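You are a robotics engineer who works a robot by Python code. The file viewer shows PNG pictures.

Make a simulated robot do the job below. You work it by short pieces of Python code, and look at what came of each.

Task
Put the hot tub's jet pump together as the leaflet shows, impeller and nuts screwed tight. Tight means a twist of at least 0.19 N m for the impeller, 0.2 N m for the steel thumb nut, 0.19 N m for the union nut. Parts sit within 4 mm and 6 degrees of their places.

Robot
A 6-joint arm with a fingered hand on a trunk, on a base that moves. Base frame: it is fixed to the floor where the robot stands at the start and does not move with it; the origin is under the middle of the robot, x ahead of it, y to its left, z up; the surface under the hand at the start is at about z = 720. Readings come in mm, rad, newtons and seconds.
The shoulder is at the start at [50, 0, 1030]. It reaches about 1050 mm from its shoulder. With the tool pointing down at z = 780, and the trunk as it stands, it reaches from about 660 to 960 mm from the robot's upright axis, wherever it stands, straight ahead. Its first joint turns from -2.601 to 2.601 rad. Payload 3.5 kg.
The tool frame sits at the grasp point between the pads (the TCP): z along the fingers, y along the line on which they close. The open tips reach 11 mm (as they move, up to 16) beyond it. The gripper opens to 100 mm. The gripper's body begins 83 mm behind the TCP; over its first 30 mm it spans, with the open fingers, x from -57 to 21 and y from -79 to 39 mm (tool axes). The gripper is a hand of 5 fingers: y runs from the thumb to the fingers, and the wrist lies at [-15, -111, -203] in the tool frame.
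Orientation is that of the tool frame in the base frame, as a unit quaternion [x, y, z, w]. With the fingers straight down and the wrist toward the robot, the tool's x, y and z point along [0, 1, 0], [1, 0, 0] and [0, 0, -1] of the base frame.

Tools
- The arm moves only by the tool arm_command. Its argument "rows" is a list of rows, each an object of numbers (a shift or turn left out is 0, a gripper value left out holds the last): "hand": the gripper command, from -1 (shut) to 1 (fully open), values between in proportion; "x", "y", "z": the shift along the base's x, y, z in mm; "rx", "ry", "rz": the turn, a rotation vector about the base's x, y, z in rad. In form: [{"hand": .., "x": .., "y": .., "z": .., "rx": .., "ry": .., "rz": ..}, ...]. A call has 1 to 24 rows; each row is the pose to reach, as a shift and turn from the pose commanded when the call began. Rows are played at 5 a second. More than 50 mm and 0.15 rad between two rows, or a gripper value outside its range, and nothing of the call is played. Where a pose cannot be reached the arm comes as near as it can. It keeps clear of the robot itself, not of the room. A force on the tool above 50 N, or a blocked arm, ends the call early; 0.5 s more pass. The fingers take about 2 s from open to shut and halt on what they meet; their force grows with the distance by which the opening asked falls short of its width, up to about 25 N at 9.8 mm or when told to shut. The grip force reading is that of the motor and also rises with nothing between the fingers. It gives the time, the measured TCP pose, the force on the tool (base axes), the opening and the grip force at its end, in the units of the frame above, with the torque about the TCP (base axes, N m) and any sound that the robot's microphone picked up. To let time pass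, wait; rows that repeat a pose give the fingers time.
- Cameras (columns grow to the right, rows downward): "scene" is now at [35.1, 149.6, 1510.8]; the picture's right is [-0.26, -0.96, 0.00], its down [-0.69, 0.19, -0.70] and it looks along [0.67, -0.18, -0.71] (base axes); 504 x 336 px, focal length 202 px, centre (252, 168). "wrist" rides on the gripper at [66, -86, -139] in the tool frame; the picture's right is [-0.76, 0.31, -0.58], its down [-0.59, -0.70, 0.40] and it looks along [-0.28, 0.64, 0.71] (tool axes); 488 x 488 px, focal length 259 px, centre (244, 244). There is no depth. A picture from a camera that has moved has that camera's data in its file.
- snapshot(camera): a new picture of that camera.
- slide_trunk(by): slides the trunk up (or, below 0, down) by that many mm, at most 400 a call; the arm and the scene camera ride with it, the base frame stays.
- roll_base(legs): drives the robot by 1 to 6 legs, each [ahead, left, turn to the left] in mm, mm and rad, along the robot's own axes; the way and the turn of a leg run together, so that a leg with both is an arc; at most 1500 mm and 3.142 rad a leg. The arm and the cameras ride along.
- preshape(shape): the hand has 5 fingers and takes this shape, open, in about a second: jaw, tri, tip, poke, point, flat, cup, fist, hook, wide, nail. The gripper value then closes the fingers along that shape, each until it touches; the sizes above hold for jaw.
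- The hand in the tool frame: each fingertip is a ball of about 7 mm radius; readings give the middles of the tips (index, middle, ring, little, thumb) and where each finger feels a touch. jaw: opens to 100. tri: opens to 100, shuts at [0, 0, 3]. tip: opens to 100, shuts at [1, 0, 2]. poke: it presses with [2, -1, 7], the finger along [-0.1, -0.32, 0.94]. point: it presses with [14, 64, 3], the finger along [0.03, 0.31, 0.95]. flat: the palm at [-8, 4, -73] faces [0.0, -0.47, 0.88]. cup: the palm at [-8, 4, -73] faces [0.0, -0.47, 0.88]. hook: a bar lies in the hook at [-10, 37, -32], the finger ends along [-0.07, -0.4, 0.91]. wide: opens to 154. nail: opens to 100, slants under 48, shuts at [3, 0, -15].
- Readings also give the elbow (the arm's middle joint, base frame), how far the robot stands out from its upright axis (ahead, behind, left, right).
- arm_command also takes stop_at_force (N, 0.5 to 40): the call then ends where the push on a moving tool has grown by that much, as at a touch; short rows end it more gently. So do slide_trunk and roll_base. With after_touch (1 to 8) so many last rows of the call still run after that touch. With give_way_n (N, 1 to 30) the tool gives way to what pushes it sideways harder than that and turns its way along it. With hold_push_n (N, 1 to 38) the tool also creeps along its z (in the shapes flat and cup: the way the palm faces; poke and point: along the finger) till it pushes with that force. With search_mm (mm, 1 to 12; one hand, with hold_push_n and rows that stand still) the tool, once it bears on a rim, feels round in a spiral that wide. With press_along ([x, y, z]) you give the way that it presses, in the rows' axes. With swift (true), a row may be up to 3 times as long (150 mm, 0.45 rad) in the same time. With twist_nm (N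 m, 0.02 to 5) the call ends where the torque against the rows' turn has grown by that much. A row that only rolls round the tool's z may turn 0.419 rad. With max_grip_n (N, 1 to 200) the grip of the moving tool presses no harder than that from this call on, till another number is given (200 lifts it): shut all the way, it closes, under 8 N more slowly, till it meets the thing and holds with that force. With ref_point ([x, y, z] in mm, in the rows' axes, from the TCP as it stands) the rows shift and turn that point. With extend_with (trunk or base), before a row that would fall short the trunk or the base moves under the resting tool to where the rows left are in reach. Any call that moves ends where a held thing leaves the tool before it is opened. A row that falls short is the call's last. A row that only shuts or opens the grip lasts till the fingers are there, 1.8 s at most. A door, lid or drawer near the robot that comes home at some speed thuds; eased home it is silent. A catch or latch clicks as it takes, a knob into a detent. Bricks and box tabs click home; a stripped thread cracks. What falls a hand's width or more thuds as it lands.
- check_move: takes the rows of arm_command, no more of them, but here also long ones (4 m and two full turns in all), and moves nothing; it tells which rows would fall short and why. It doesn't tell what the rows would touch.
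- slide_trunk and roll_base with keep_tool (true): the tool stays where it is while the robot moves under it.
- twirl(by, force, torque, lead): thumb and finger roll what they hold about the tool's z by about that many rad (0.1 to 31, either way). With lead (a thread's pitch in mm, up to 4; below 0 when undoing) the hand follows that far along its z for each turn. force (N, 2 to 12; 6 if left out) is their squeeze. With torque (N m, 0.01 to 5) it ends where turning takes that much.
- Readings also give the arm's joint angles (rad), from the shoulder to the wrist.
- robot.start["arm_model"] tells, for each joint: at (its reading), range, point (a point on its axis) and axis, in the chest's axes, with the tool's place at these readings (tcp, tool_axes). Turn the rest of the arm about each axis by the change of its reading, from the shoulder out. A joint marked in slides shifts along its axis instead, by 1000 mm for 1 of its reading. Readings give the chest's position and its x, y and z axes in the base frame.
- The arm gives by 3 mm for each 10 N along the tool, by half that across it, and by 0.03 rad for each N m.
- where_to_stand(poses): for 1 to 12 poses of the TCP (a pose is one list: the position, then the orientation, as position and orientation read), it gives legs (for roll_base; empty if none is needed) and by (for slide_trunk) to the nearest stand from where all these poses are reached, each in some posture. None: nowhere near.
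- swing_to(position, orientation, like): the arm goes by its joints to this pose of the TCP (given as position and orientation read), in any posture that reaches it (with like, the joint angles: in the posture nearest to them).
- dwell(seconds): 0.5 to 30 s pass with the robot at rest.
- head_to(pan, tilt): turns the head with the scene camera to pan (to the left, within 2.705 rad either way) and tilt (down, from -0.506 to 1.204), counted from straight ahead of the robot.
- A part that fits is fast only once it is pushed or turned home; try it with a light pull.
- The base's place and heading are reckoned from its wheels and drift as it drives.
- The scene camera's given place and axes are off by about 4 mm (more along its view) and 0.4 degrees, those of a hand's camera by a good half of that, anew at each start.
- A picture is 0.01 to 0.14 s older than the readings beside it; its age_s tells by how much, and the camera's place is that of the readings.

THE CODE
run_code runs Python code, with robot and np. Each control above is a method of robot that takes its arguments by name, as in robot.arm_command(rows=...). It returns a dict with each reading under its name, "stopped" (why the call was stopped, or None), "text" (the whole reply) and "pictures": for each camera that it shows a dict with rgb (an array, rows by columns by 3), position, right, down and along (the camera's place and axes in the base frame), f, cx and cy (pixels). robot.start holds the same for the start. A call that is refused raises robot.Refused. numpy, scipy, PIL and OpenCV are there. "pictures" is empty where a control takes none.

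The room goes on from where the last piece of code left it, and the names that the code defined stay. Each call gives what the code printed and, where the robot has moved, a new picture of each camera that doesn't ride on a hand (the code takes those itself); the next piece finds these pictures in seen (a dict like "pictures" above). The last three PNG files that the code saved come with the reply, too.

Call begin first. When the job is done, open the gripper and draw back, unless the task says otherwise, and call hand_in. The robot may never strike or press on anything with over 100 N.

Request:
begin()

```text
The code runs in /workdir/runs/start0.
time: 0.0
position: [740.6, 72.1, 1069.4]
orientation: [0.707, 0.707, 0.0, 0.0]
ft_force: [0.4, 0.5, 0.5]
moment: [0.0, -0.01, -0.02]
gripper_width: 99.9
grip_force: 0.0
shape: jaw
fingertips: [[4.9, 54.7, -0.7], [-11.1, 56.7, 3.3], [-28.1, 57.1, -0.2], [-43.2, 52.6, -21.2], [0.0, -57.9, 2.9]]
joint angles: [-0.096, 1.967, 0.0, 0.15, -0.059, -1.325, 0.093]
elbow: [537.8, 48.8, 1233.6]
trunk travel left (down, up): [-525.0, 185.0]
robot x, y, heading: [0.9, -0.6, -0.0]
stands out: [811.0, 310.0, 310.0, 310.0]
chest position: [0.2, 0.9, 1029.2]
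chest axes: [[1.0, 0.0, -0.0008], [0.0, 1.0, -0.0008], [0.0008, 0.0008, 1.0]]
head pan, tilt: [-0.267, 0.796]
at 0 s; pictures: scene
```

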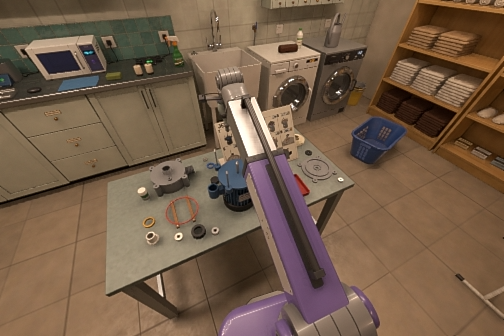

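```python
from PIL import Image
import cv2
print(robot.start.keys())
print(robot.start['arm_model'])
def save(p,name,scale=2):
    im=Image.fromarray(p['rgb']); im=im.resize((im.width*scale,im.height*scale),Image.LANCZOS); im.save(name)
r=robot.snapshot(camera='wrist')
print(r['text'])
p=r['pictures']['wrist']; print({k:v for k,v in p.items() if k!='rgb'})
save(p,'w.png')
r=robot.snapshot(camera='scene')
p=r['pictures']['scene']; print({k:v for k,v in p.items() if k!='rgb'})
save(p,'s.png',3)
```

```text
dict_keys(['stopped', 'text', 'time', 'position', 'orientation', 'ft_force', 'moment', 'gripper_width', 'grip_force', 'shape', 'fingertips', 'joint angles', 'elbow', 'trunk travel left (down, up)', 'robot x, y, heading', 'stands out', 'chest position', 'chest axes', 'head pan, tilt', 'pictures', 'arm_model'])
{'at': [-0.09669, 1.96751, 0.0, 0.14975, -0.05986, -1.32453, 0.09198], 'range': [[-2.56563, 2.56563], [0.66323, 2.40855], [0.0, 0.0], [0.0, 0.33161], [-2.86234, 2.86234], [-2.00713, 2.00713], [-3.00197, 3.00197]], 'point': [[49.2, -0.7, -129.6], [49.1, -0.8, 0.4], [379.5, 31.1, 139.8], [535.3, 46.2, 205.6], [535.3, 46.2, 205.6], [627.1, 55.1, 244.3], [666.2, 55.1, 192.4]], 'axis': [[0.0008, 0.0008, -1.0], [0.0965, -0.9953, -0.0007], [0.0, 0.0, 0.0], [0.9177, 0.0887, 0.3873], [0.9177, 0.0887, 0.3873], [0.0733, -0.9958, 0.0545], [0.6025, 0.0006, -0.7981]], 'slides': [False, False, False, True, False, False, False], 'tcp': [738.5, 70.2, 41.4], 'tool_axes': [[0.0, 1.0, 0.0008], [1.0, 0.0, 0.0008], [0.0008, 0.0008, -1.0]]}
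taken
{'position': array([ 653.4,  136.5, 1207.6]), 'right': array([ 0.3061, -0.7566,  0.5778]), 'down': array([-0.7044, -0.5882, -0.3972]), 'along': array([ 0.6404, -0.2854, -0.713 ]), 'f': 258.8, 'cx': 244.0, 'cy': 244.0, 'age_s': 0.027}
{'position': array([  35.1,  149.6, 1510.8]), 'right': array([-0.2634, -0.9647,  0.001 ]), 'down': array([-0.6893,  0.1875, -0.6998]), 'along': array([ 0.6749, -0.185 , -0.7144]), 'f': 202.1, 'cx': 252.0, 'cy': 168.0, 'age_s': 0.024}
at 0 s; pictures: w.png, s.png
```

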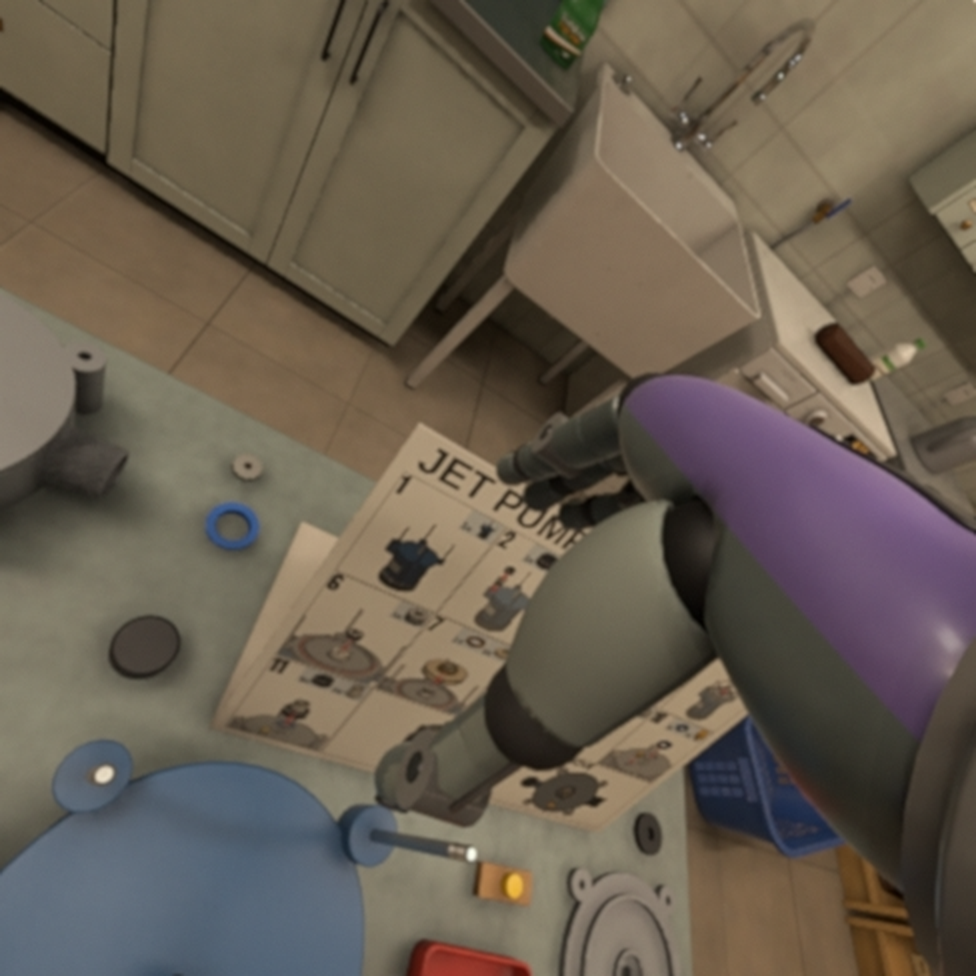

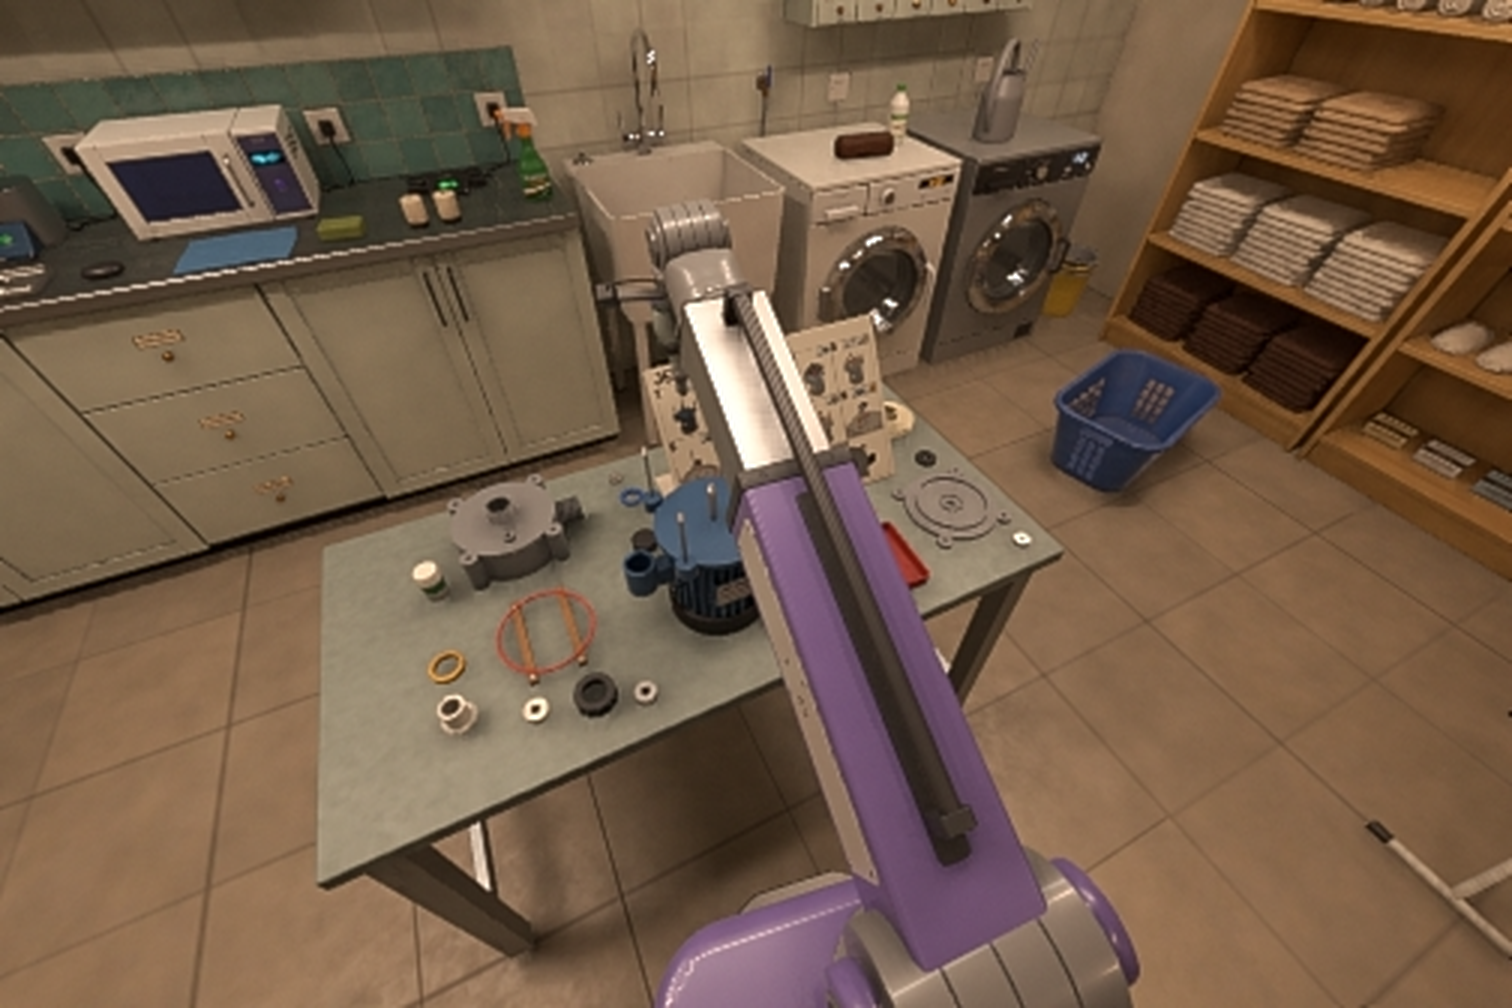

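```python
from scipy.spatial.transform import Rotation as Rot
import json, time
np.set_printoptions(precision=1,suppress=True)
S={}
def upd(r):
    if 'position' in r and r['position'] is not None:
        S['r']=r
    return r
def ray(p,u,v):
    d=np.array(p['along'])+np.array(p['right'])*(u-p['cx'])/p['f']+np.array(p['down'])*(v-p['cy'])/p['f']
    return np.array(p['position'],float),d/np.linalg.norm(d)
def onz(p,u,v,z=720):
    o,d=ray(p,u,v); return o+d*(z-o[2])/d[2]
def proj(p,X):
    X=np.asarray(X,float)-np.array(p['position'])
    a=X@np.array(p['along'])
    return np.stack([p['cx']+p['f']*(X@np.array(p['right']))/a,p['cy']+p['f']*(X@np.array(p['down']))/a],-1)
def tri(obs):
    A=np.zeros((3,3));b=np.zeros(3)
    for p,u,v in obs:
        o,d=ray(p,u,v);M=np.eye(3)-np.outer(d,d);A+=M;b+=M@o
    X=np.linalg.solve(A,b)
    return X,[ (proj(p,X)-[u,v]).round(1).tolist() for p,u,v in obs]
def snap(c='wrist'):
    return robot.snapshot(camera=c)['pictures'][c]
w0=snap();s0=snap('scene')
for n,(u,v) in dict(bl=(215,725),br=(595,828),blue=(232,527),nut=(247,467),disc=(145,647),pin=(505,884),plate=(627,962),blk=(648,833)).items(): print(n,onz(w0,u/2,v/2))
print(tri([(w0,420/2,425/2),(s0,643/3,370/3)]))
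for n,(u,v) in dict(br=(893,478),blue=(631,497),nut=(616,478),plate=(952,503),blk=(926,457),w=(1021,538),c1=(320,884),c2=(1062,553),c3=(325,548),hous=(510,550),oring=(546,630),yel=(447,666),tail=(457,718),w1=(536,710),un=(595,695),w2=(646,691),motor=(720,600)).items(): print(n,onz(s0,u/3,v/3))
```

```text
bl [717.   73.2 720. ]
br [ 790.9 -336.1  720. ]
blue [860.  157.6 720. ]
nut [919.2 182.3 720. ]
disc [741.9 150.6 720. ]
pin [ 707.9 -235.   720. ]
plate [ 694.4 -407.   720. ]
blk [ 815.4 -419.6  720. ]
(array([858.9, 104. , 985. ]), [[-1.5, -0.7], [0.4, -0.2]])
br [ 780.6 -325.5  720. ]
blue [860.2 162.7 720. ]
nut [919.1 183.9 720. ]
plate [ 690.5 -401.9  720. ]
blk [ 819.4 -413.7  720. ]
w [ 582.2 -476.3  720. ]
c1 [331.4 578.9 720. ]
c2 [ 534.2 -524.5  720. ]
c3 [873.6 680.7 720. ]
hous [786.3 376.8 720. ]
oring [607.7 322.5 720. ]
yel [583.1 462.4 720. ]
tail [496.7 443.  720. ]
w1 [480.3 339.5 720. ]
un [481.4 259.7 720. ]
w2 [468.6 190.3 720. ]
motor [592.2  55.7 720. ]
at 0 s; pictures: none, as the robot has not moved
```

```python
R0=Rot.from_quat([0.70710678,0.70710678,0,0])
S['cmdp']=np.array([740.6,72.1,1069.4]);S['cmdR']=R0
def brief(r):
    upd(r)
    print('t',r.get('time'),'pos',np.round(r['position'],1),'F',r['ft_force'],'M',r['moment'],'w',r['gripper_width'],'g',r['grip_force'],'stop',r['stopped'])
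def cur():
    r=S['r'];return np.array(r['position'],float),Rot.from_quat(r['orientation'])
def mkrows(dp,rv,n,hand=None):
    rows=[]
    for i in range(1,n+1):
        f=i/n
        row=dict(x=dp[0]*f,y=dp[1]*f,z=dp[2]*f,rx=rv[0]*f,ry=rv[1]*f,rz=rv[2]*f)
        row={k:float(v) for k,v in row.items()}
        if hand is not None: row['hand']=hand
        rows.append(row)
    return rows
def move(P=None,R=None,hand=None,step=40,astep=0.12,check=True,quiet=False,**kw):
    p,r0=cur()
    P=p if P is None else np.array(P,float);R=r0 if R is None else R
    dp=P-p;rv=(R*r0.inv()).as_rotvec()
    n=int(max(1,np.ceil(np.linalg.norm(dp)/step),np.ceil(np.linalg.norm(rv)/astep)))
    if n>24:
        f=20/n
        r=move(p+dp*f,Rot.from_rotvec(rv*f)*r0,hand,step,astep,check,True,**kw)
        if r is None or r['stopped']: return r
        return move(P,R,hand,step,astep,check,quiet,**kw)
    rows=mkrows(dp,rv,n,hand)
    r=robot.arm_command(rows=rows,**kw);upd(r)
    if not quiet or r['stopped']: brief(r)
    return r
r=robot.dwell(seconds=0.5);brief(r)
c=robot.check_move(rows=mkrows(np.array([-120,-260,60.]),np.zeros(3),6));print(c)
```

```text
t 0.5 pos [ 740.2   72.3 1069.3] F [0.0, 1.1, -0.2] M [0.01, -0.01, 0.01] w 99.9 g 0.1 stop None
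{'stopped': None, 'text': 'every row is in reach\nfingertips at the last pose, as now bent (base frame): [[674.0, -183.0, 1130.0], [676.0, -200.0, 1126.0], [676.0, -217.0, 1130.0], [672.0, -232.0, 1151.0], [561.0, -189.0, 1127.0]]', 'every row is in reach': '', 'fingertips at the last pose, as now bent (base frame)': [[674.0, -183.0, 1130.0], [676.0, -200.0, 1126.0], [676.0, -217.0, 1130.0], [672.0, -232.0, 1151.0], [561.0, -189.0, 1127.0]], 'pictures': {}}
at 1 s; pictures: scene
```

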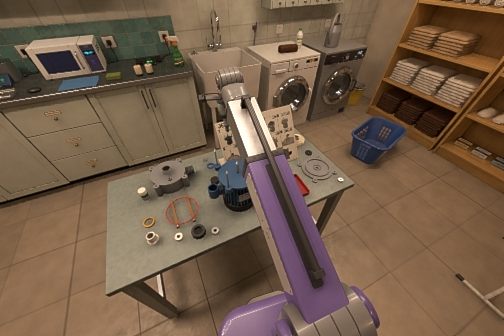

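```python
from scipy.optimize import least_squares
AM=robot.start['arm_model']
def fk(q,chest=None,full=False):
    if chest is None:
        r=S['r'];chest=(np.array(r['chest position']),np.array(r['chest axes']).T)
    R=np.eye(3);t=np.zeros(3);pts=[]
    for i in range(7):
        a=np.array(AM['axis'][i],float);pt=np.array(AM['point'][i],float);d=q[i]-AM['at'][i]
        pts.append(chest[0]+chest[1]@(R@pt+t))
        if np.linalg.norm(a)<0.5: continue
        a/=np.linalg.norm(a)
        if AM['slides'][i]: t=t+R@a*d*1000
        else:
            Ri=Rot.from_rotvec(a*d).as_matrix(); t=t+R@(pt-Ri@pt); R=R@Ri
    P=chest[0]+chest[1]@(R@np.array(AM['tcp'])+t); M=chest[1]@R@np.array(AM['tool_axes']).T
    return (P,Rot.from_matrix(M),pts) if full else (P,Rot.from_matrix(M))
IDX=[0,1,3,4,5,6]
def ik(P,R,q0=None,chest=None):
    q0=np.array(S['r']['joint angles'] if q0 is None else q0,float)
    lo=np.array([AM['range'][i][0] for i in IDX]);hi=np.array([AM['range'][i][1] for i in IDX])
    def f(x):
        q=np.zeros(7);q[IDX]=x;p,r=fk(q,chest)
        return np.r_[(p-P)/200,(r*R.inv()).as_rotvec()]
    s=least_squares(f,np.clip(q0[IDX],lo+1e-4,hi-1e-4),bounds=(lo,hi))
    q=np.zeros(7);q[IDX]=s.x
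    return q,np.linalg.norm(s.fun)*200
r=move([620,-190,1129])
print(r['joint angles'],r['trunk travel left (down, up)'],fk(r['joint angles'])[0])
w1=snap();save(w1,'w.png')
```

```text
t 3.4 pos [ 620.4 -191.8 1130.6] F [-0.1, -0.2, 0.1] M [-0.01, 0.01, -0.02] w 99.9 g 0.2 stop None
[0.424, 2.115, 0.0, 0.108, 0.25, -1.517, -0.361] [-525.0, 185.0] [ 619.9 -193.1 1131.6]
at 3 s; pictures: scene, w.png
```

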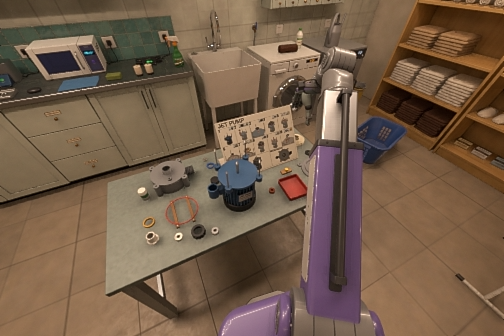

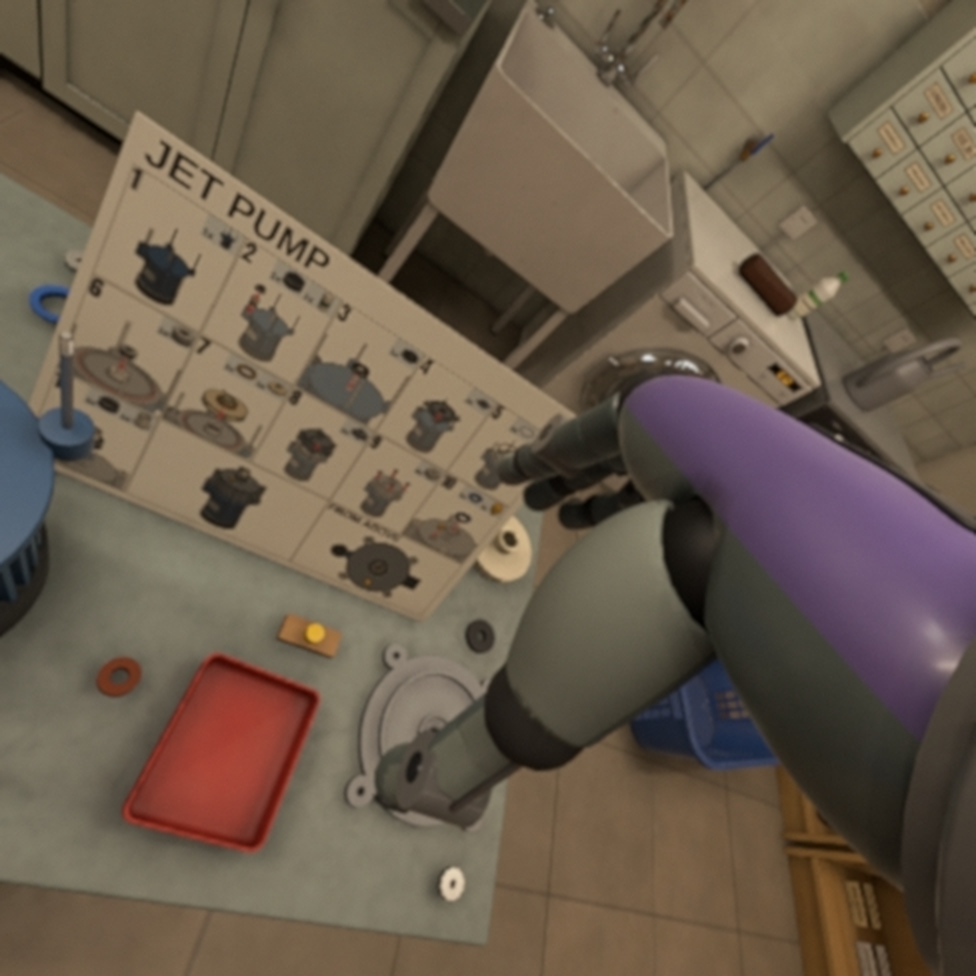

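```python
s1=snap('scene')
def crop(p,x0,y0,x1,y1,name,scale=None,grid=None):
    im=Image.fromarray(p['rgb']).crop((x0,y0,x1,y1))
    if scale is None: scale=max(1,int(1000/max(im.size)))
    im=im.resize((im.width*scale,im.height*scale),Image.BICUBIC);im.save(name);print(name,'origin',x0,y0,'scale',scale)
crop(s1,190,95,330,235,'s.png')
print('TL',tri([(w0,420/2,425/2),(w1,137/2,112/2)]))
print('BR',tri([(w0,595/2,828/2),(w1,421/2,620/2)]))
print('stud',tri([(w0,470/2,853/2),(w1,67/2,338/2)]))
print('ear',tri([(w0,372/2,836/2),(w1,67/2,428/2)]))
print('pin',tri([(w0,514/2,885/2),(w1,315/2,633/2)]))
print('blk',tri([(w0,648/2,833/2),(w1,480/2,636/2)]))
```

```text
s.png origin 190 95 scale 7
TL (array([859.2, 102.1, 987.1]), [[0.7, -0.6], [-0.6, 0.5]])
BR (array([ 790.1, -331. ,  725.9]), [[0.3, -0.3], [-0.3, 0.2]])
stud (array([ 680.9,    0.2, 1003.2]), [[0.6, -0.8], [-0.8, 0.3]])
ear (array([680.4,   0.3, 913.2]), [[0.8, -0.8], [-1.0, 0.4]])
pin (array([ 708.2, -226.4,  745.1]), [[0.3, -0.4], [-0.4, 0.3]])
blk (array([ 813.6, -410.7,  728.5]), [[0.3, -0.3], [-0.3, 0.3]])
at 3 s; pictures: s.png
```

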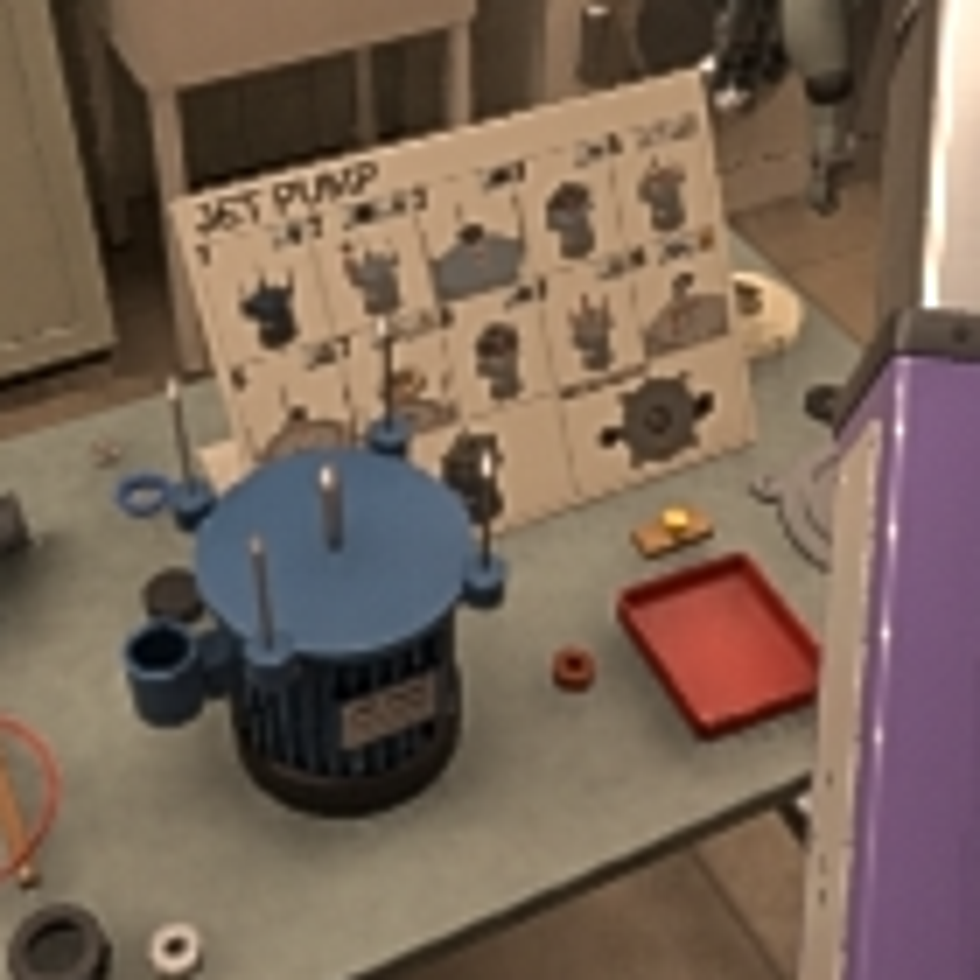

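```python
TL=np.array([859.2,102.1,987.1]);BR=np.array([790.1,-331,725.9]);BL=onz(w0,215/2,725/2,725.9)
LU=(BR-BL);LW=np.linalg.norm(LU);LU/=LW;LV=BL-TL;LV-=LU*(LV@LU);LH=np.linalg.norm(LV);LV/=LH;LN=np.cross(LV,LU)
print(BL,LW,LH,LU.round(3).tolist(),LN.round(3).tolist())
def rect(p,O,U,V,w,h,ppm,interp=cv2.INTER_CUBIC):
    uu,vv=np.meshgrid(np.arange(int(w*ppm))/ppm,np.arange(int(h*ppm))/ppm)
    X=O+uu[...,None]*U+vv[...,None]*V
    m=proj(p,X).astype(np.float32)-0.5
    return cv2.remap(p['rgb'],m[...,0],m[...,1],interp)
def leaf(p,u0,v0,w,h,name,ppm=None):
    ppm=ppm or 1100/max(w,h)
    im=rect(p,TL+u0*LU+v0*LV,LU,LV,w,h,ppm)
    im=np.clip(im.astype(float)*1.25,0,255).astype(np.uint8)
    Image.fromarray(im).save(name)
leaf(w1,0,0,LW,LH,'l.png')
# camera in tool frame
p_,R_=cur()
CP=R_.inv().apply(w1['position']-p_);CR=R_.inv().apply(np.array([w1['right'],w1['down'],w1['along']]))
print(CP,CR.round(3).tolist())
def campose(P,R):
    a=R.apply(CR);return dict(position=P+R.apply(CP),right=a[0],down=a[1],along=a[2],f=258.8,cx=244,cy=244)
HP=np.array([[x,y,z] for x in(-58,-17,24) for y in(-68,0,67) for z in(11,-60,-127)],float)
MOT=np.array([600,65.])
def dist_obs(X,motor_top=1005):
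    X=np.atleast_2d(X)
    dt=X[:,2]-760
    dr=np.linalg.norm(X[:,:2]-MOT,axis=1)-125;dz=X[:,2]-motor_top
    dm=np.where((dr<0)&(dz<0),np.maximum(dr,dz),np.hypot(np.maximum(dr,0),np.maximum(dz,0)))
    Y=X-TL;u=Y@LU;v=Y@LV;n=Y@LN
    du=np.maximum(np.maximum(-u,u-LW),0);dv=np.maximum(np.maximum(-v,v-LH),0)
    dl=np.where((du==0)&(dv==0),n,np.sqrt(du**2+dv**2+n**2))
    return np.minimum(dt,np.minimum(dm,dl))
def clear(P,R,q=None):
    c=dist_obs(P+R.apply(HP)).min()
    c=min(c,dist_obs(P+R.apply(CP))[0]-35)
    W=P+R.apply([-15,-111,-203.]);c=min(c,dist_obs(W)[0]-65)
    if q is not None:
        pts=fk(q,full=True)[2];a,b=pts[5],pts[1]
        c=min(c,dist_obs(a+np.linspace(0,1,10)[:,None]*(b-a)).min()-75)
    return c
```

```text
[716.2  74.  725.9] 411.6774093466202 299.0951245844539 [0.179, -0.984, 0.0] [-0.859, -0.157, 0.487]
[  66.   -88.4 -139.3] [[-0.759, 0.304, -0.576], [-0.587, -0.703, 0.402], [-0.282, 0.643, 0.711]]
at 3 s; pictures: l.png
```

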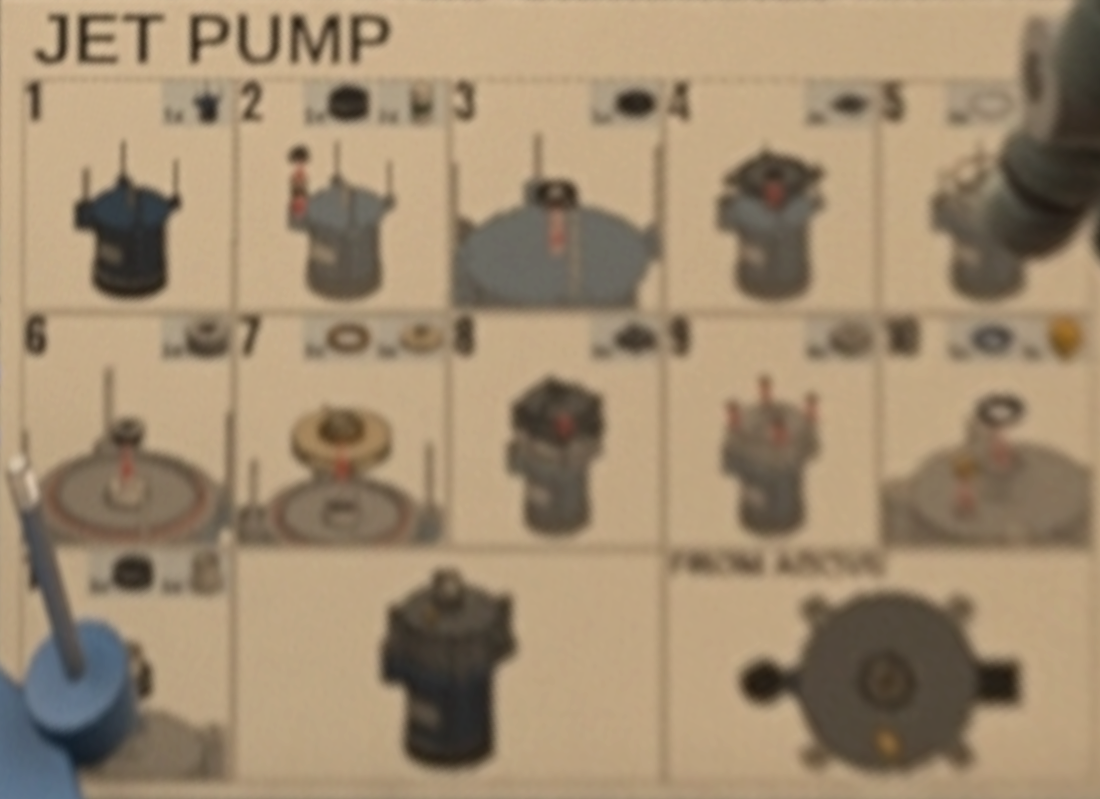

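```python
from scipy.optimize import minimize
from scipy import ndimage as ndi
mask=np.zeros((488,488),np.uint8)
cv2.fillPoly(mask,[np.array([(8,8),(480,8),(480,240),(340,178),(240,222),(245,300),(235,345),(180,380),(180,480),(8,480)])],1)
pad=400;mm=np.pad(mask,pad);SD=ndi.distance_transform_edt(mm)-ndi.distance_transform_edt(1-mm)
def sd(uv): return ndi.map_coordinates(SD,[np.clip(uv[:,1]+pad,0,1287),np.clip(uv[:,0]+pad,0,1287)],order=1)
def plan_view(u0,v0,w,h,cl=30):
    C=np.array([TL+(u0+a*w)*LU+(v0+b*h)*LV for a in(0,.5,1) for b in(0,.5,1)])
    q0=np.array(S['r']['joint angles'])
    def cost(x):
        q=np.zeros(7);q[IDX]=x*[1,1,.5,1,1,1];P,R=fk(q);c=campose(P,R)
        dep=(C-c['position'])@c['along']
        if dep.min()<20: return 1000+(20-dep.min())
        uv=proj(c,C);J=np.stack([proj(c,C+LU)-uv,proj(c,C+LV)-uv],-1)
        sv=np.linalg.svd(J,compute_uv=False)[:,1]
        pen=np.maximum(0,-sd(uv)).sum()*0.05+max(0,cl-clear(P,R,q))*0.3
        # line of sight over the motor
        L=c['position']+np.linspace(0,1,12)[:,None,None]*(C[[2,5,8]]-c['position']);L=L.reshape(-1,3)
        dd=np.maximum(np.linalg.norm(L[:,:2]-MOT,axis=1)-110,L[:,2]-925);pen+=max(0,-dd.min())*0.1
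        return -np.mean(sv)*0.5-sv.min()*0.5+pen+0.1*np.sum((q-np.array(AM['at']))**2)*0.3
    lo=np.array([AM['range'][i][0]+0.03 for i in IDX])/[1,1,.5,1,1,1];hi=np.array([AM['range'][i][1]-0.03 for i in IDX])/[1,1,.5,1,1,1]
    best=None
    for pitch in(0.0,-0.4):
        R=Rot.from_rotvec([0,pitch,0])*R0
        P=C[4]+LN*230+np.array([0,-60,30])-R.apply(CP)
        q,e=ik(P,R,AM['at'])
        s=minimize(cost,np.clip(q[IDX]/[1,1,.5,1,1,1],lo,hi),method='SLSQP',bounds=list(zip(lo,hi)),options=dict(maxiter=60,eps=1e-4))
        if best is None or s.fun<best.fun: best=s
    q=np.zeros(7);q[IDX]=best.x*[1,1,.5,1,1,1];P,R=fk(q)
    return q,P,R,best.fun,clear(P,R,q)
t=time.time()
V={}
for k,a in dict(p12=(8,29,160,88),p34=(168,29,160,88),p5=(328,29,80,88),p67=(8,117,160,88),p89=(168,117,160,88),p10=(328,117,80,88),p11=(8,205,80,88),fin=(130,205,80,88),top=(260,205,130,88)).items():
    V[k]=(a,)+plan_view(*a);print(k,V[k][1].round(2).tolist(),V[k][2],V[k][4:],time.time()-t)
```

```text
p12 [0.2, 1.73, 0.0, 0.11, 0.59, -0.74, -0.79] [804.4 -64.3 995. ] (np.float64(-1.0047184582406135), np.float64(29.99988523352249)) 1.1043474674224854
p34 [0.48, 1.6, 0.0, 0.17, 0.61, -1.28, -0.1] [ 725.  -194.3  869.4] (np.float64(-1.1356973434097588), np.float64(37.18178446174703)) 1.9336504936218262
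p5 [0.54, 1.58, 0.0, 0.27, 0.69, -0.79, -0.91] [ 864.6 -370.9  886.1] (np.float64(-1.455004193983092), np.float64(33.01695780201787)) 2.5091779232025146
p67 [0.49, 1.47, 0.0, 0.1, 1.07, -1.02, -0.67] [ 712.3 -145.9  850.6] (np.float64(-0.8497688273917929), np.float64(30.00181204214502)) 3.339141845703125
p89 [0.53, 1.6, 0.0, 0.16, 0.44, -1.08, -0.46] [ 722.3 -284.8  851.1] (np.float64(-1.031657529654758), np.float64(46.478983485925625)) 4.173250913619995
p10 [0.59, 1.52, 0.0, 0.23, 0.65, -0.77, -1.04] [ 809.3 -394.6  833.7] (np.float64(-1.3653344908280294), np.float64(40.44853155520343)) 4.969193458557129
p11 [0.5, 1.46, 0.0, 0.1, 1.16, -1.02, -0.24] [ 725.7 -145.   877. ] (np.float64(-0.6860712242042714), np.float64(30.000137948934153)) 6.350738763809204
fin [0.42, 1.47, 0.0, 0.07, 0.85, -0.64, -1.03] [ 736.6 -190.8  839.7] (np.float64(-1.0698808673569733), np.float64(30.007822538163353)) 6.877302885055542
top [0.57, 1.56, 0.0, 0.17, 0.45, -0.85, -1.35] [ 737.3 -379.   844.9] (np.float64(-0.9564257540369492), np.float64(48.619167484780384)) 7.850457191467285
at 3 s; pictures: none, as the robot has not moved
```

```python
def pathclear(P,R,p0=None,r0=None,n=15):
    if p0 is None: p0,r0=cur()
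    rv=(R*r0.inv()).as_rotvec();q=S['r']['joint angles'];cs=[];es=[]
    for f in np.linspace(0,1,n):
        p=p0+(P-p0)*f;r=Rot.from_rotvec(rv*f)*r0;q,e=ik(p,r,q);cs.append(clear(p,r,q));es.append(e)
    return min(cs),max(es)
def goview(k,name):
    a,q,P,R=V[k][:4]
    c,e=pathclear(P,R);print(k,'clear',c,e)
    if c<22 or e>3:
        p0,r0=cur();off=LN*70+[0,0,50]
        cs=[pathclear(p0+off,r0),pathclear(P+off,R,p0+off,r0),pathclear(P,R,P+off,R)];print(cs)
        assert min(c for c,e in cs)>20
        move(p0+off,r0,quiet=True);move(P+off,R,quiet=True)
    r=move(P,R)
    p=snap();PICS[k]=p
    leaf(p,a[0]-3,a[1]-3,a[2]+6,a[3]+6,name)
PICS={}
goview('p12','a.png');save(PICS['p12'],'w.png')
```

```text
p12 clear 29.99988523352249 3.3085715861626734e-07
t 5.5 pos [801.8 -62.7 993.6] F [-0.7, -0.5, 0.1] M [0.01, -0.01, -0.02] w 100.0 g 0.1 stop None
at 5 s; pictures: scene, a.png, w.png
```

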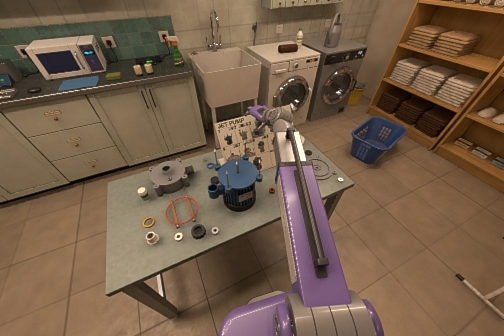

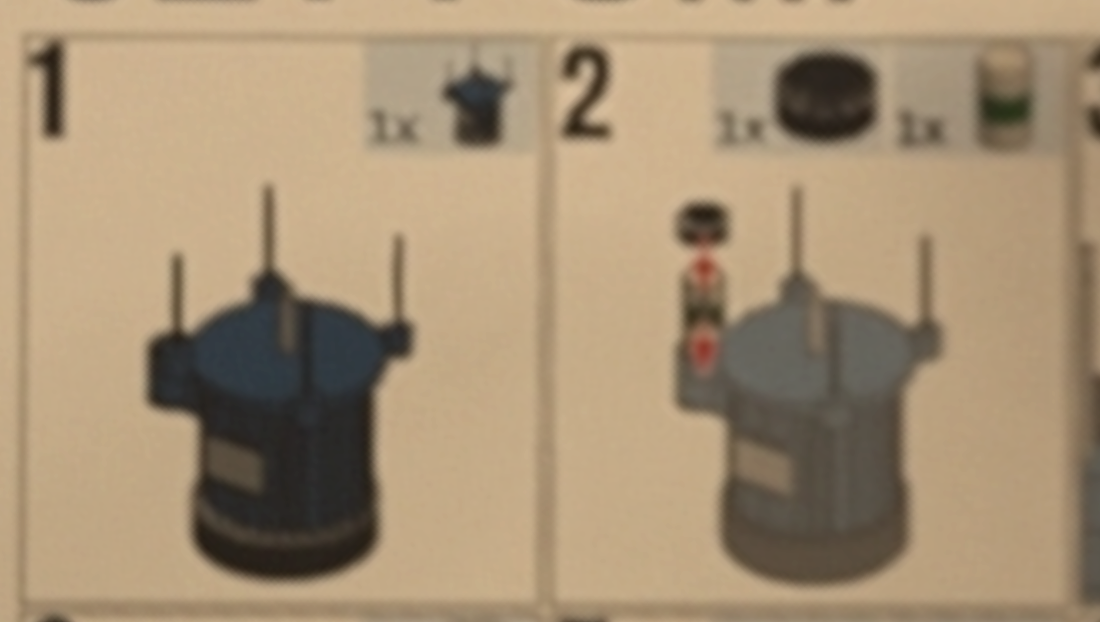

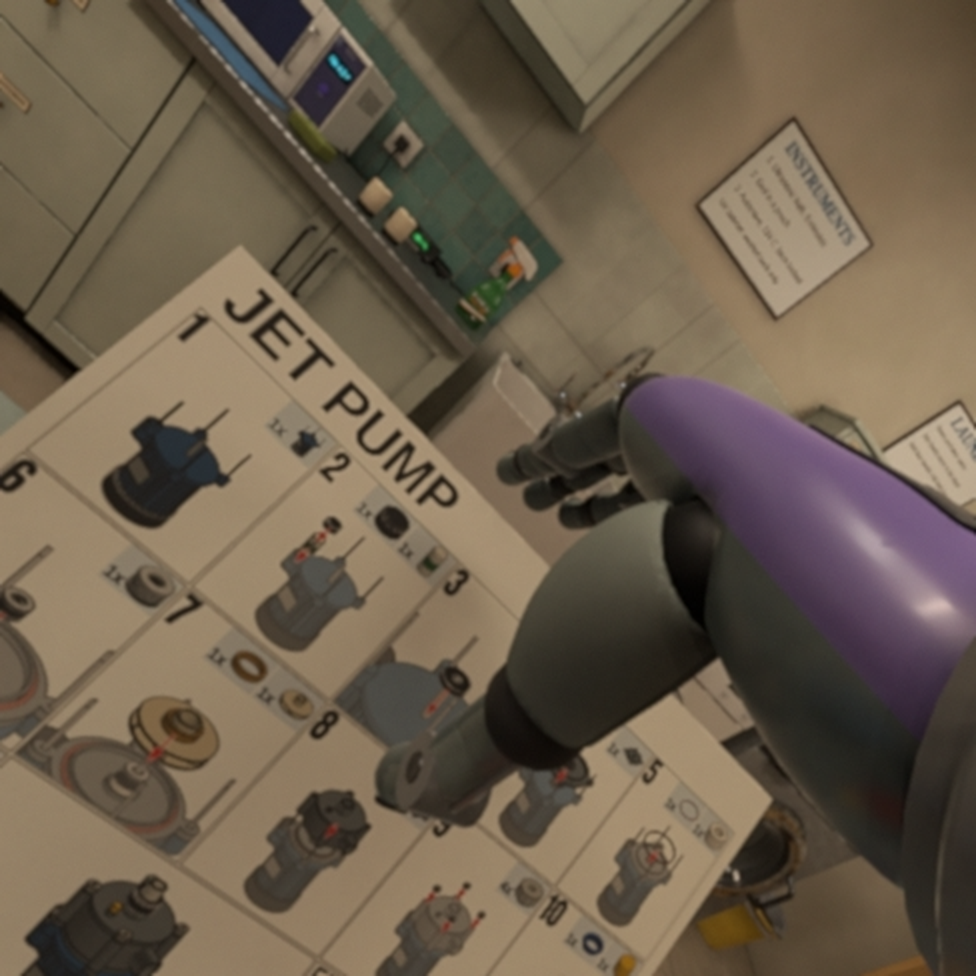

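```python
leaf(PICS['p12'],5,114,166,94,'c.png')
goview('p34','a.png');goview('p5','b.png')
```

```text
p34 clear 28.792584758493376 5.345819643768217e-07
t 7.7 pos [ 727.1 -197.7  871.9] F [-0.2, 1.1, -0.6] M [0.03, 0.0, 0.0] w 100.0 g 0.0 stop None
p5 clear -14.218707368340304 1.8856796236004736e-06
[(np.float64(37.18634453740951), np.float64(4.1233040503735955e-08)), (np.float64(70.3476371911506), np.float64(1.4753038921313261e-06)), (np.float64(33.01695780201787), np.float64(1.3369087235270348e-06))]
t 12.9 pos [ 863.4 -374.1  887. ] F [-1.1, -0.1, 0.4] M [0.01, 0.02, -0.03] w 100.0 g 0.1 stop None
at 13 s; pictures: scene, c.png, a.png, b.png
```

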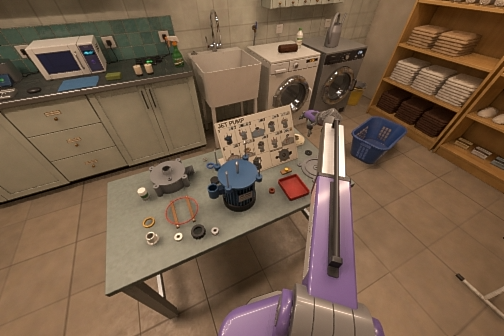

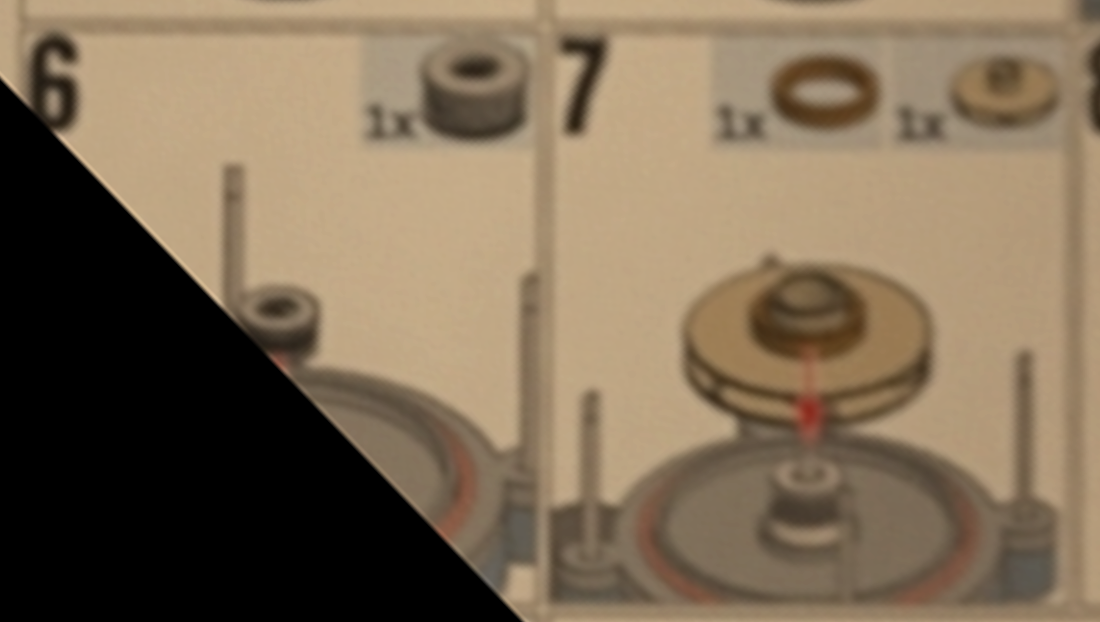

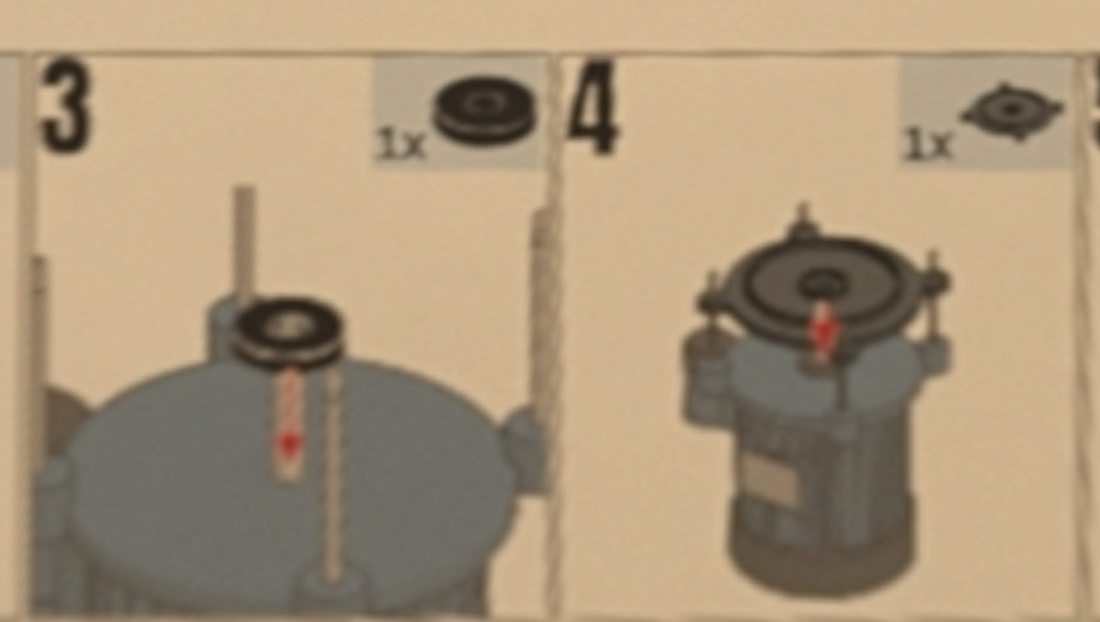

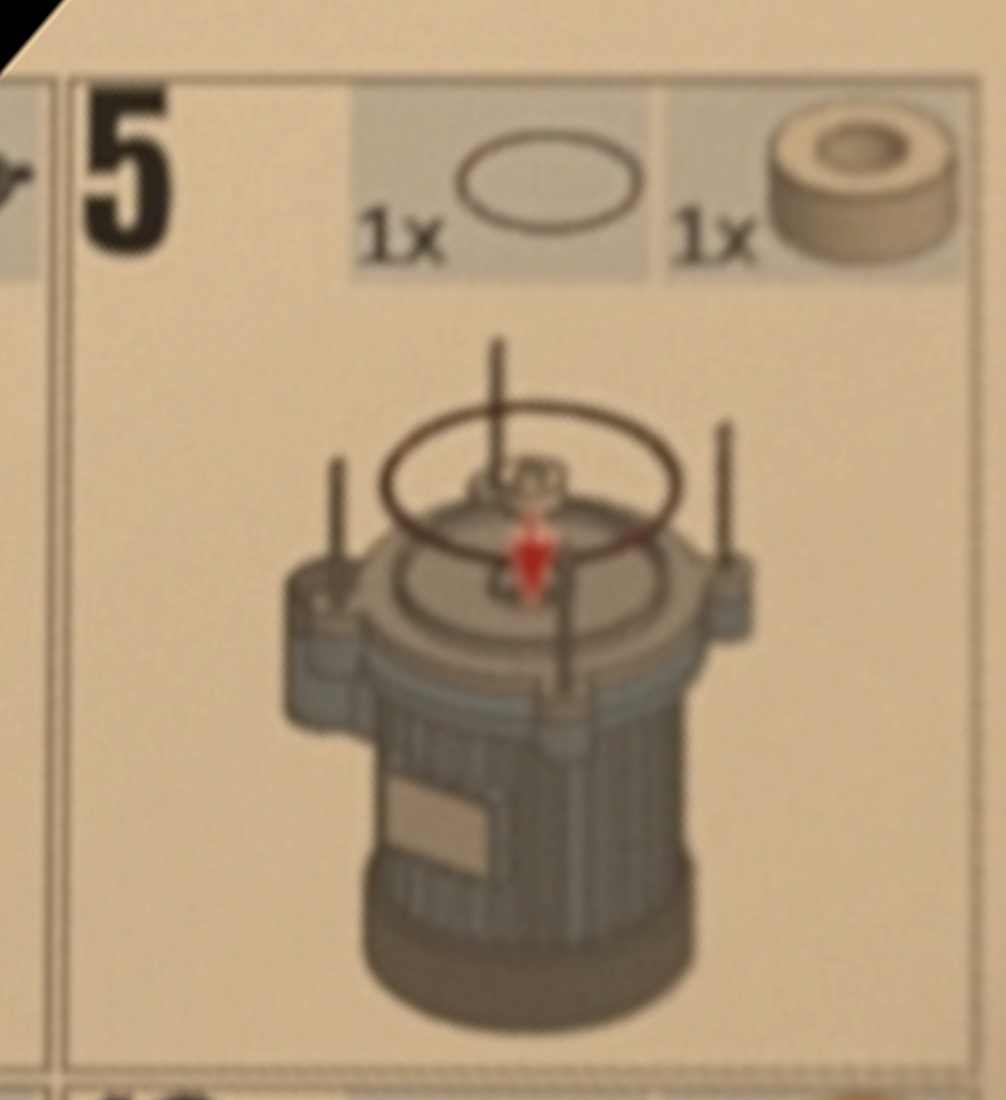

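```python
goview('p10','a.png');goview('top','b.png');goview('p89','c.png')
```

```text
p10 clear 36.299284826671894 2.7824256303342867e-08
t 13.8 pos [ 808.2 -392.6  832.9] F [-0.7, 0.4, 0.7] M [-0.04, -0.02, -0.02] w 100.0 g 0.0 stop None
top clear 31.33759355886679 3.3691832096379366e-07
t 15.9 pos [ 737.9 -379.6  842.7] F [0.3, -0.4, -0.4] M [-0.01, 0.05, 0.04] w 100.0 g 0.0 stop None
p89 clear 46.20707671082657 4.545269657520831e-09
t 17.9 pos [ 721.2 -285.5  853.2] F [-0.7, 0.0, 0.2] M [0.01, -0.01, 0.02] w 100.0 g 0.0 stop None
at 18 s; pictures: scene, a.png, b.png, c.png
```

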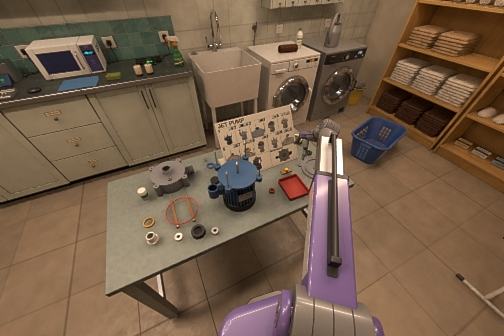

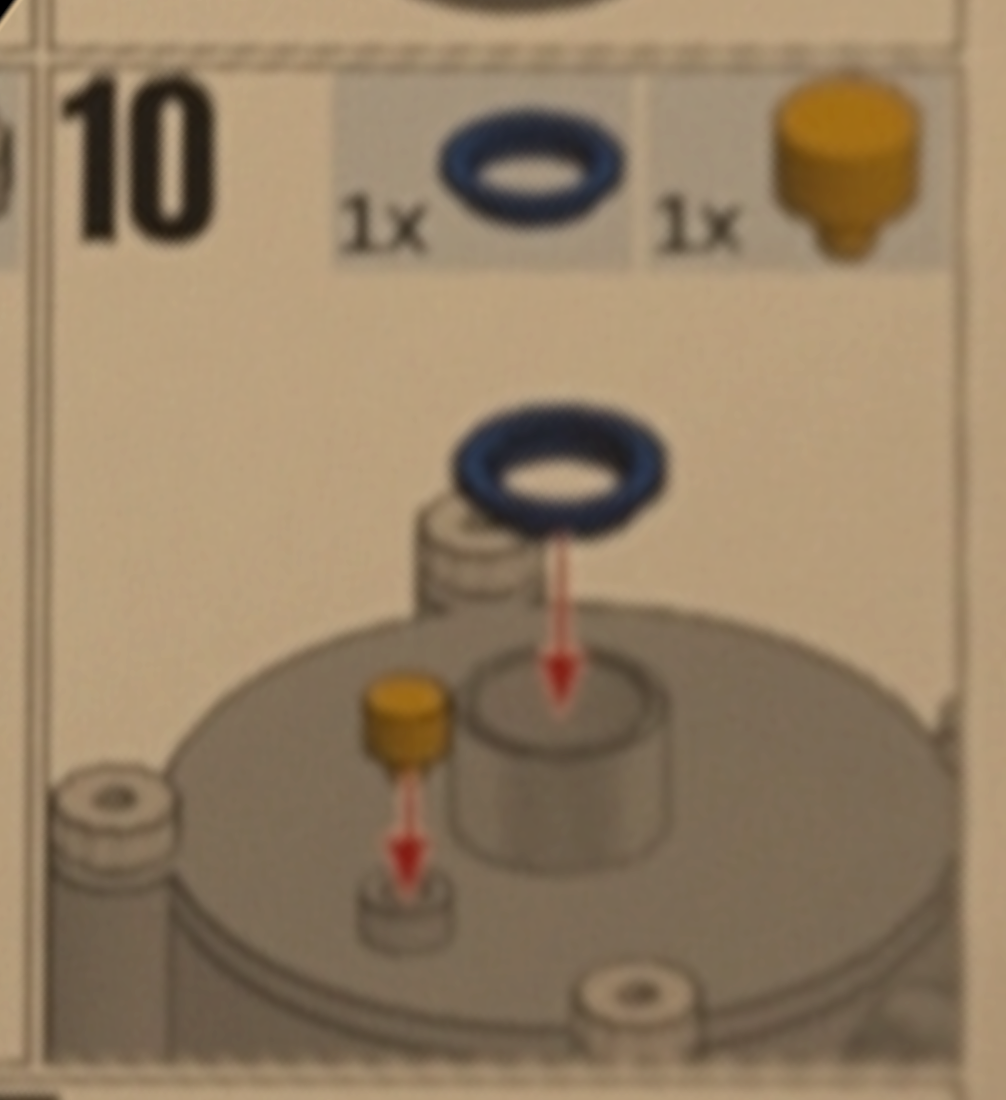

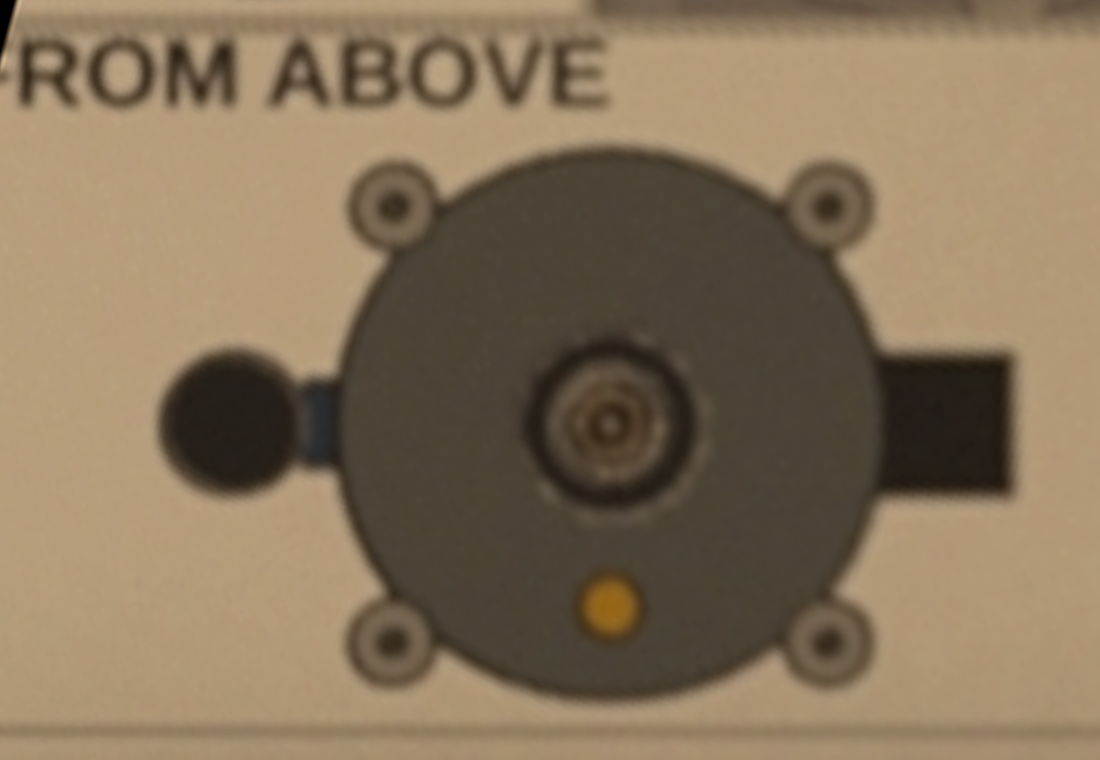

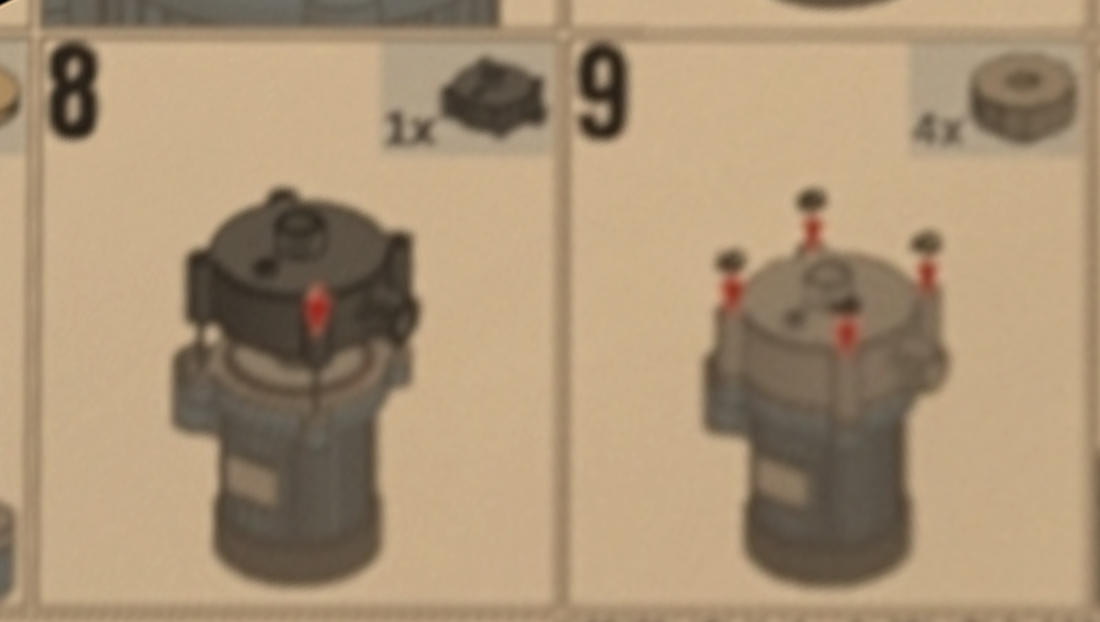

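```python
goview('fin','a.png');goview('p67','b.png');goview('p11','c.png')
```

```text
fin clear 30.007822538163353 1.7308936708289427e-07
t 19.3 pos [ 735.2 -190.3  838.8] F [-0.8, -0.7, -1.0] M [-0.04, -0.02, 0.03] w 100.0 g 0.0 stop None
p67 clear 30.00181204214502 2.6758481396141914e-09
t 21.0 pos [ 713.4 -143.7  849.4] F [-0.5, -0.1, -0.1] M [0.04, 0.0, 0.01] w 100.0 g 0.1 stop None
p11 clear 27.82590803216364 1.6699895054728236e-11
t 22.4 pos [ 725.2 -146.8  876.7] F [0.0, -0.5, -0.2] M [0.0, 0.03, 0.0] w 100.0 g 0.1 stop None
at 22 s; pictures: scene, a.png, b.png, c.png
```

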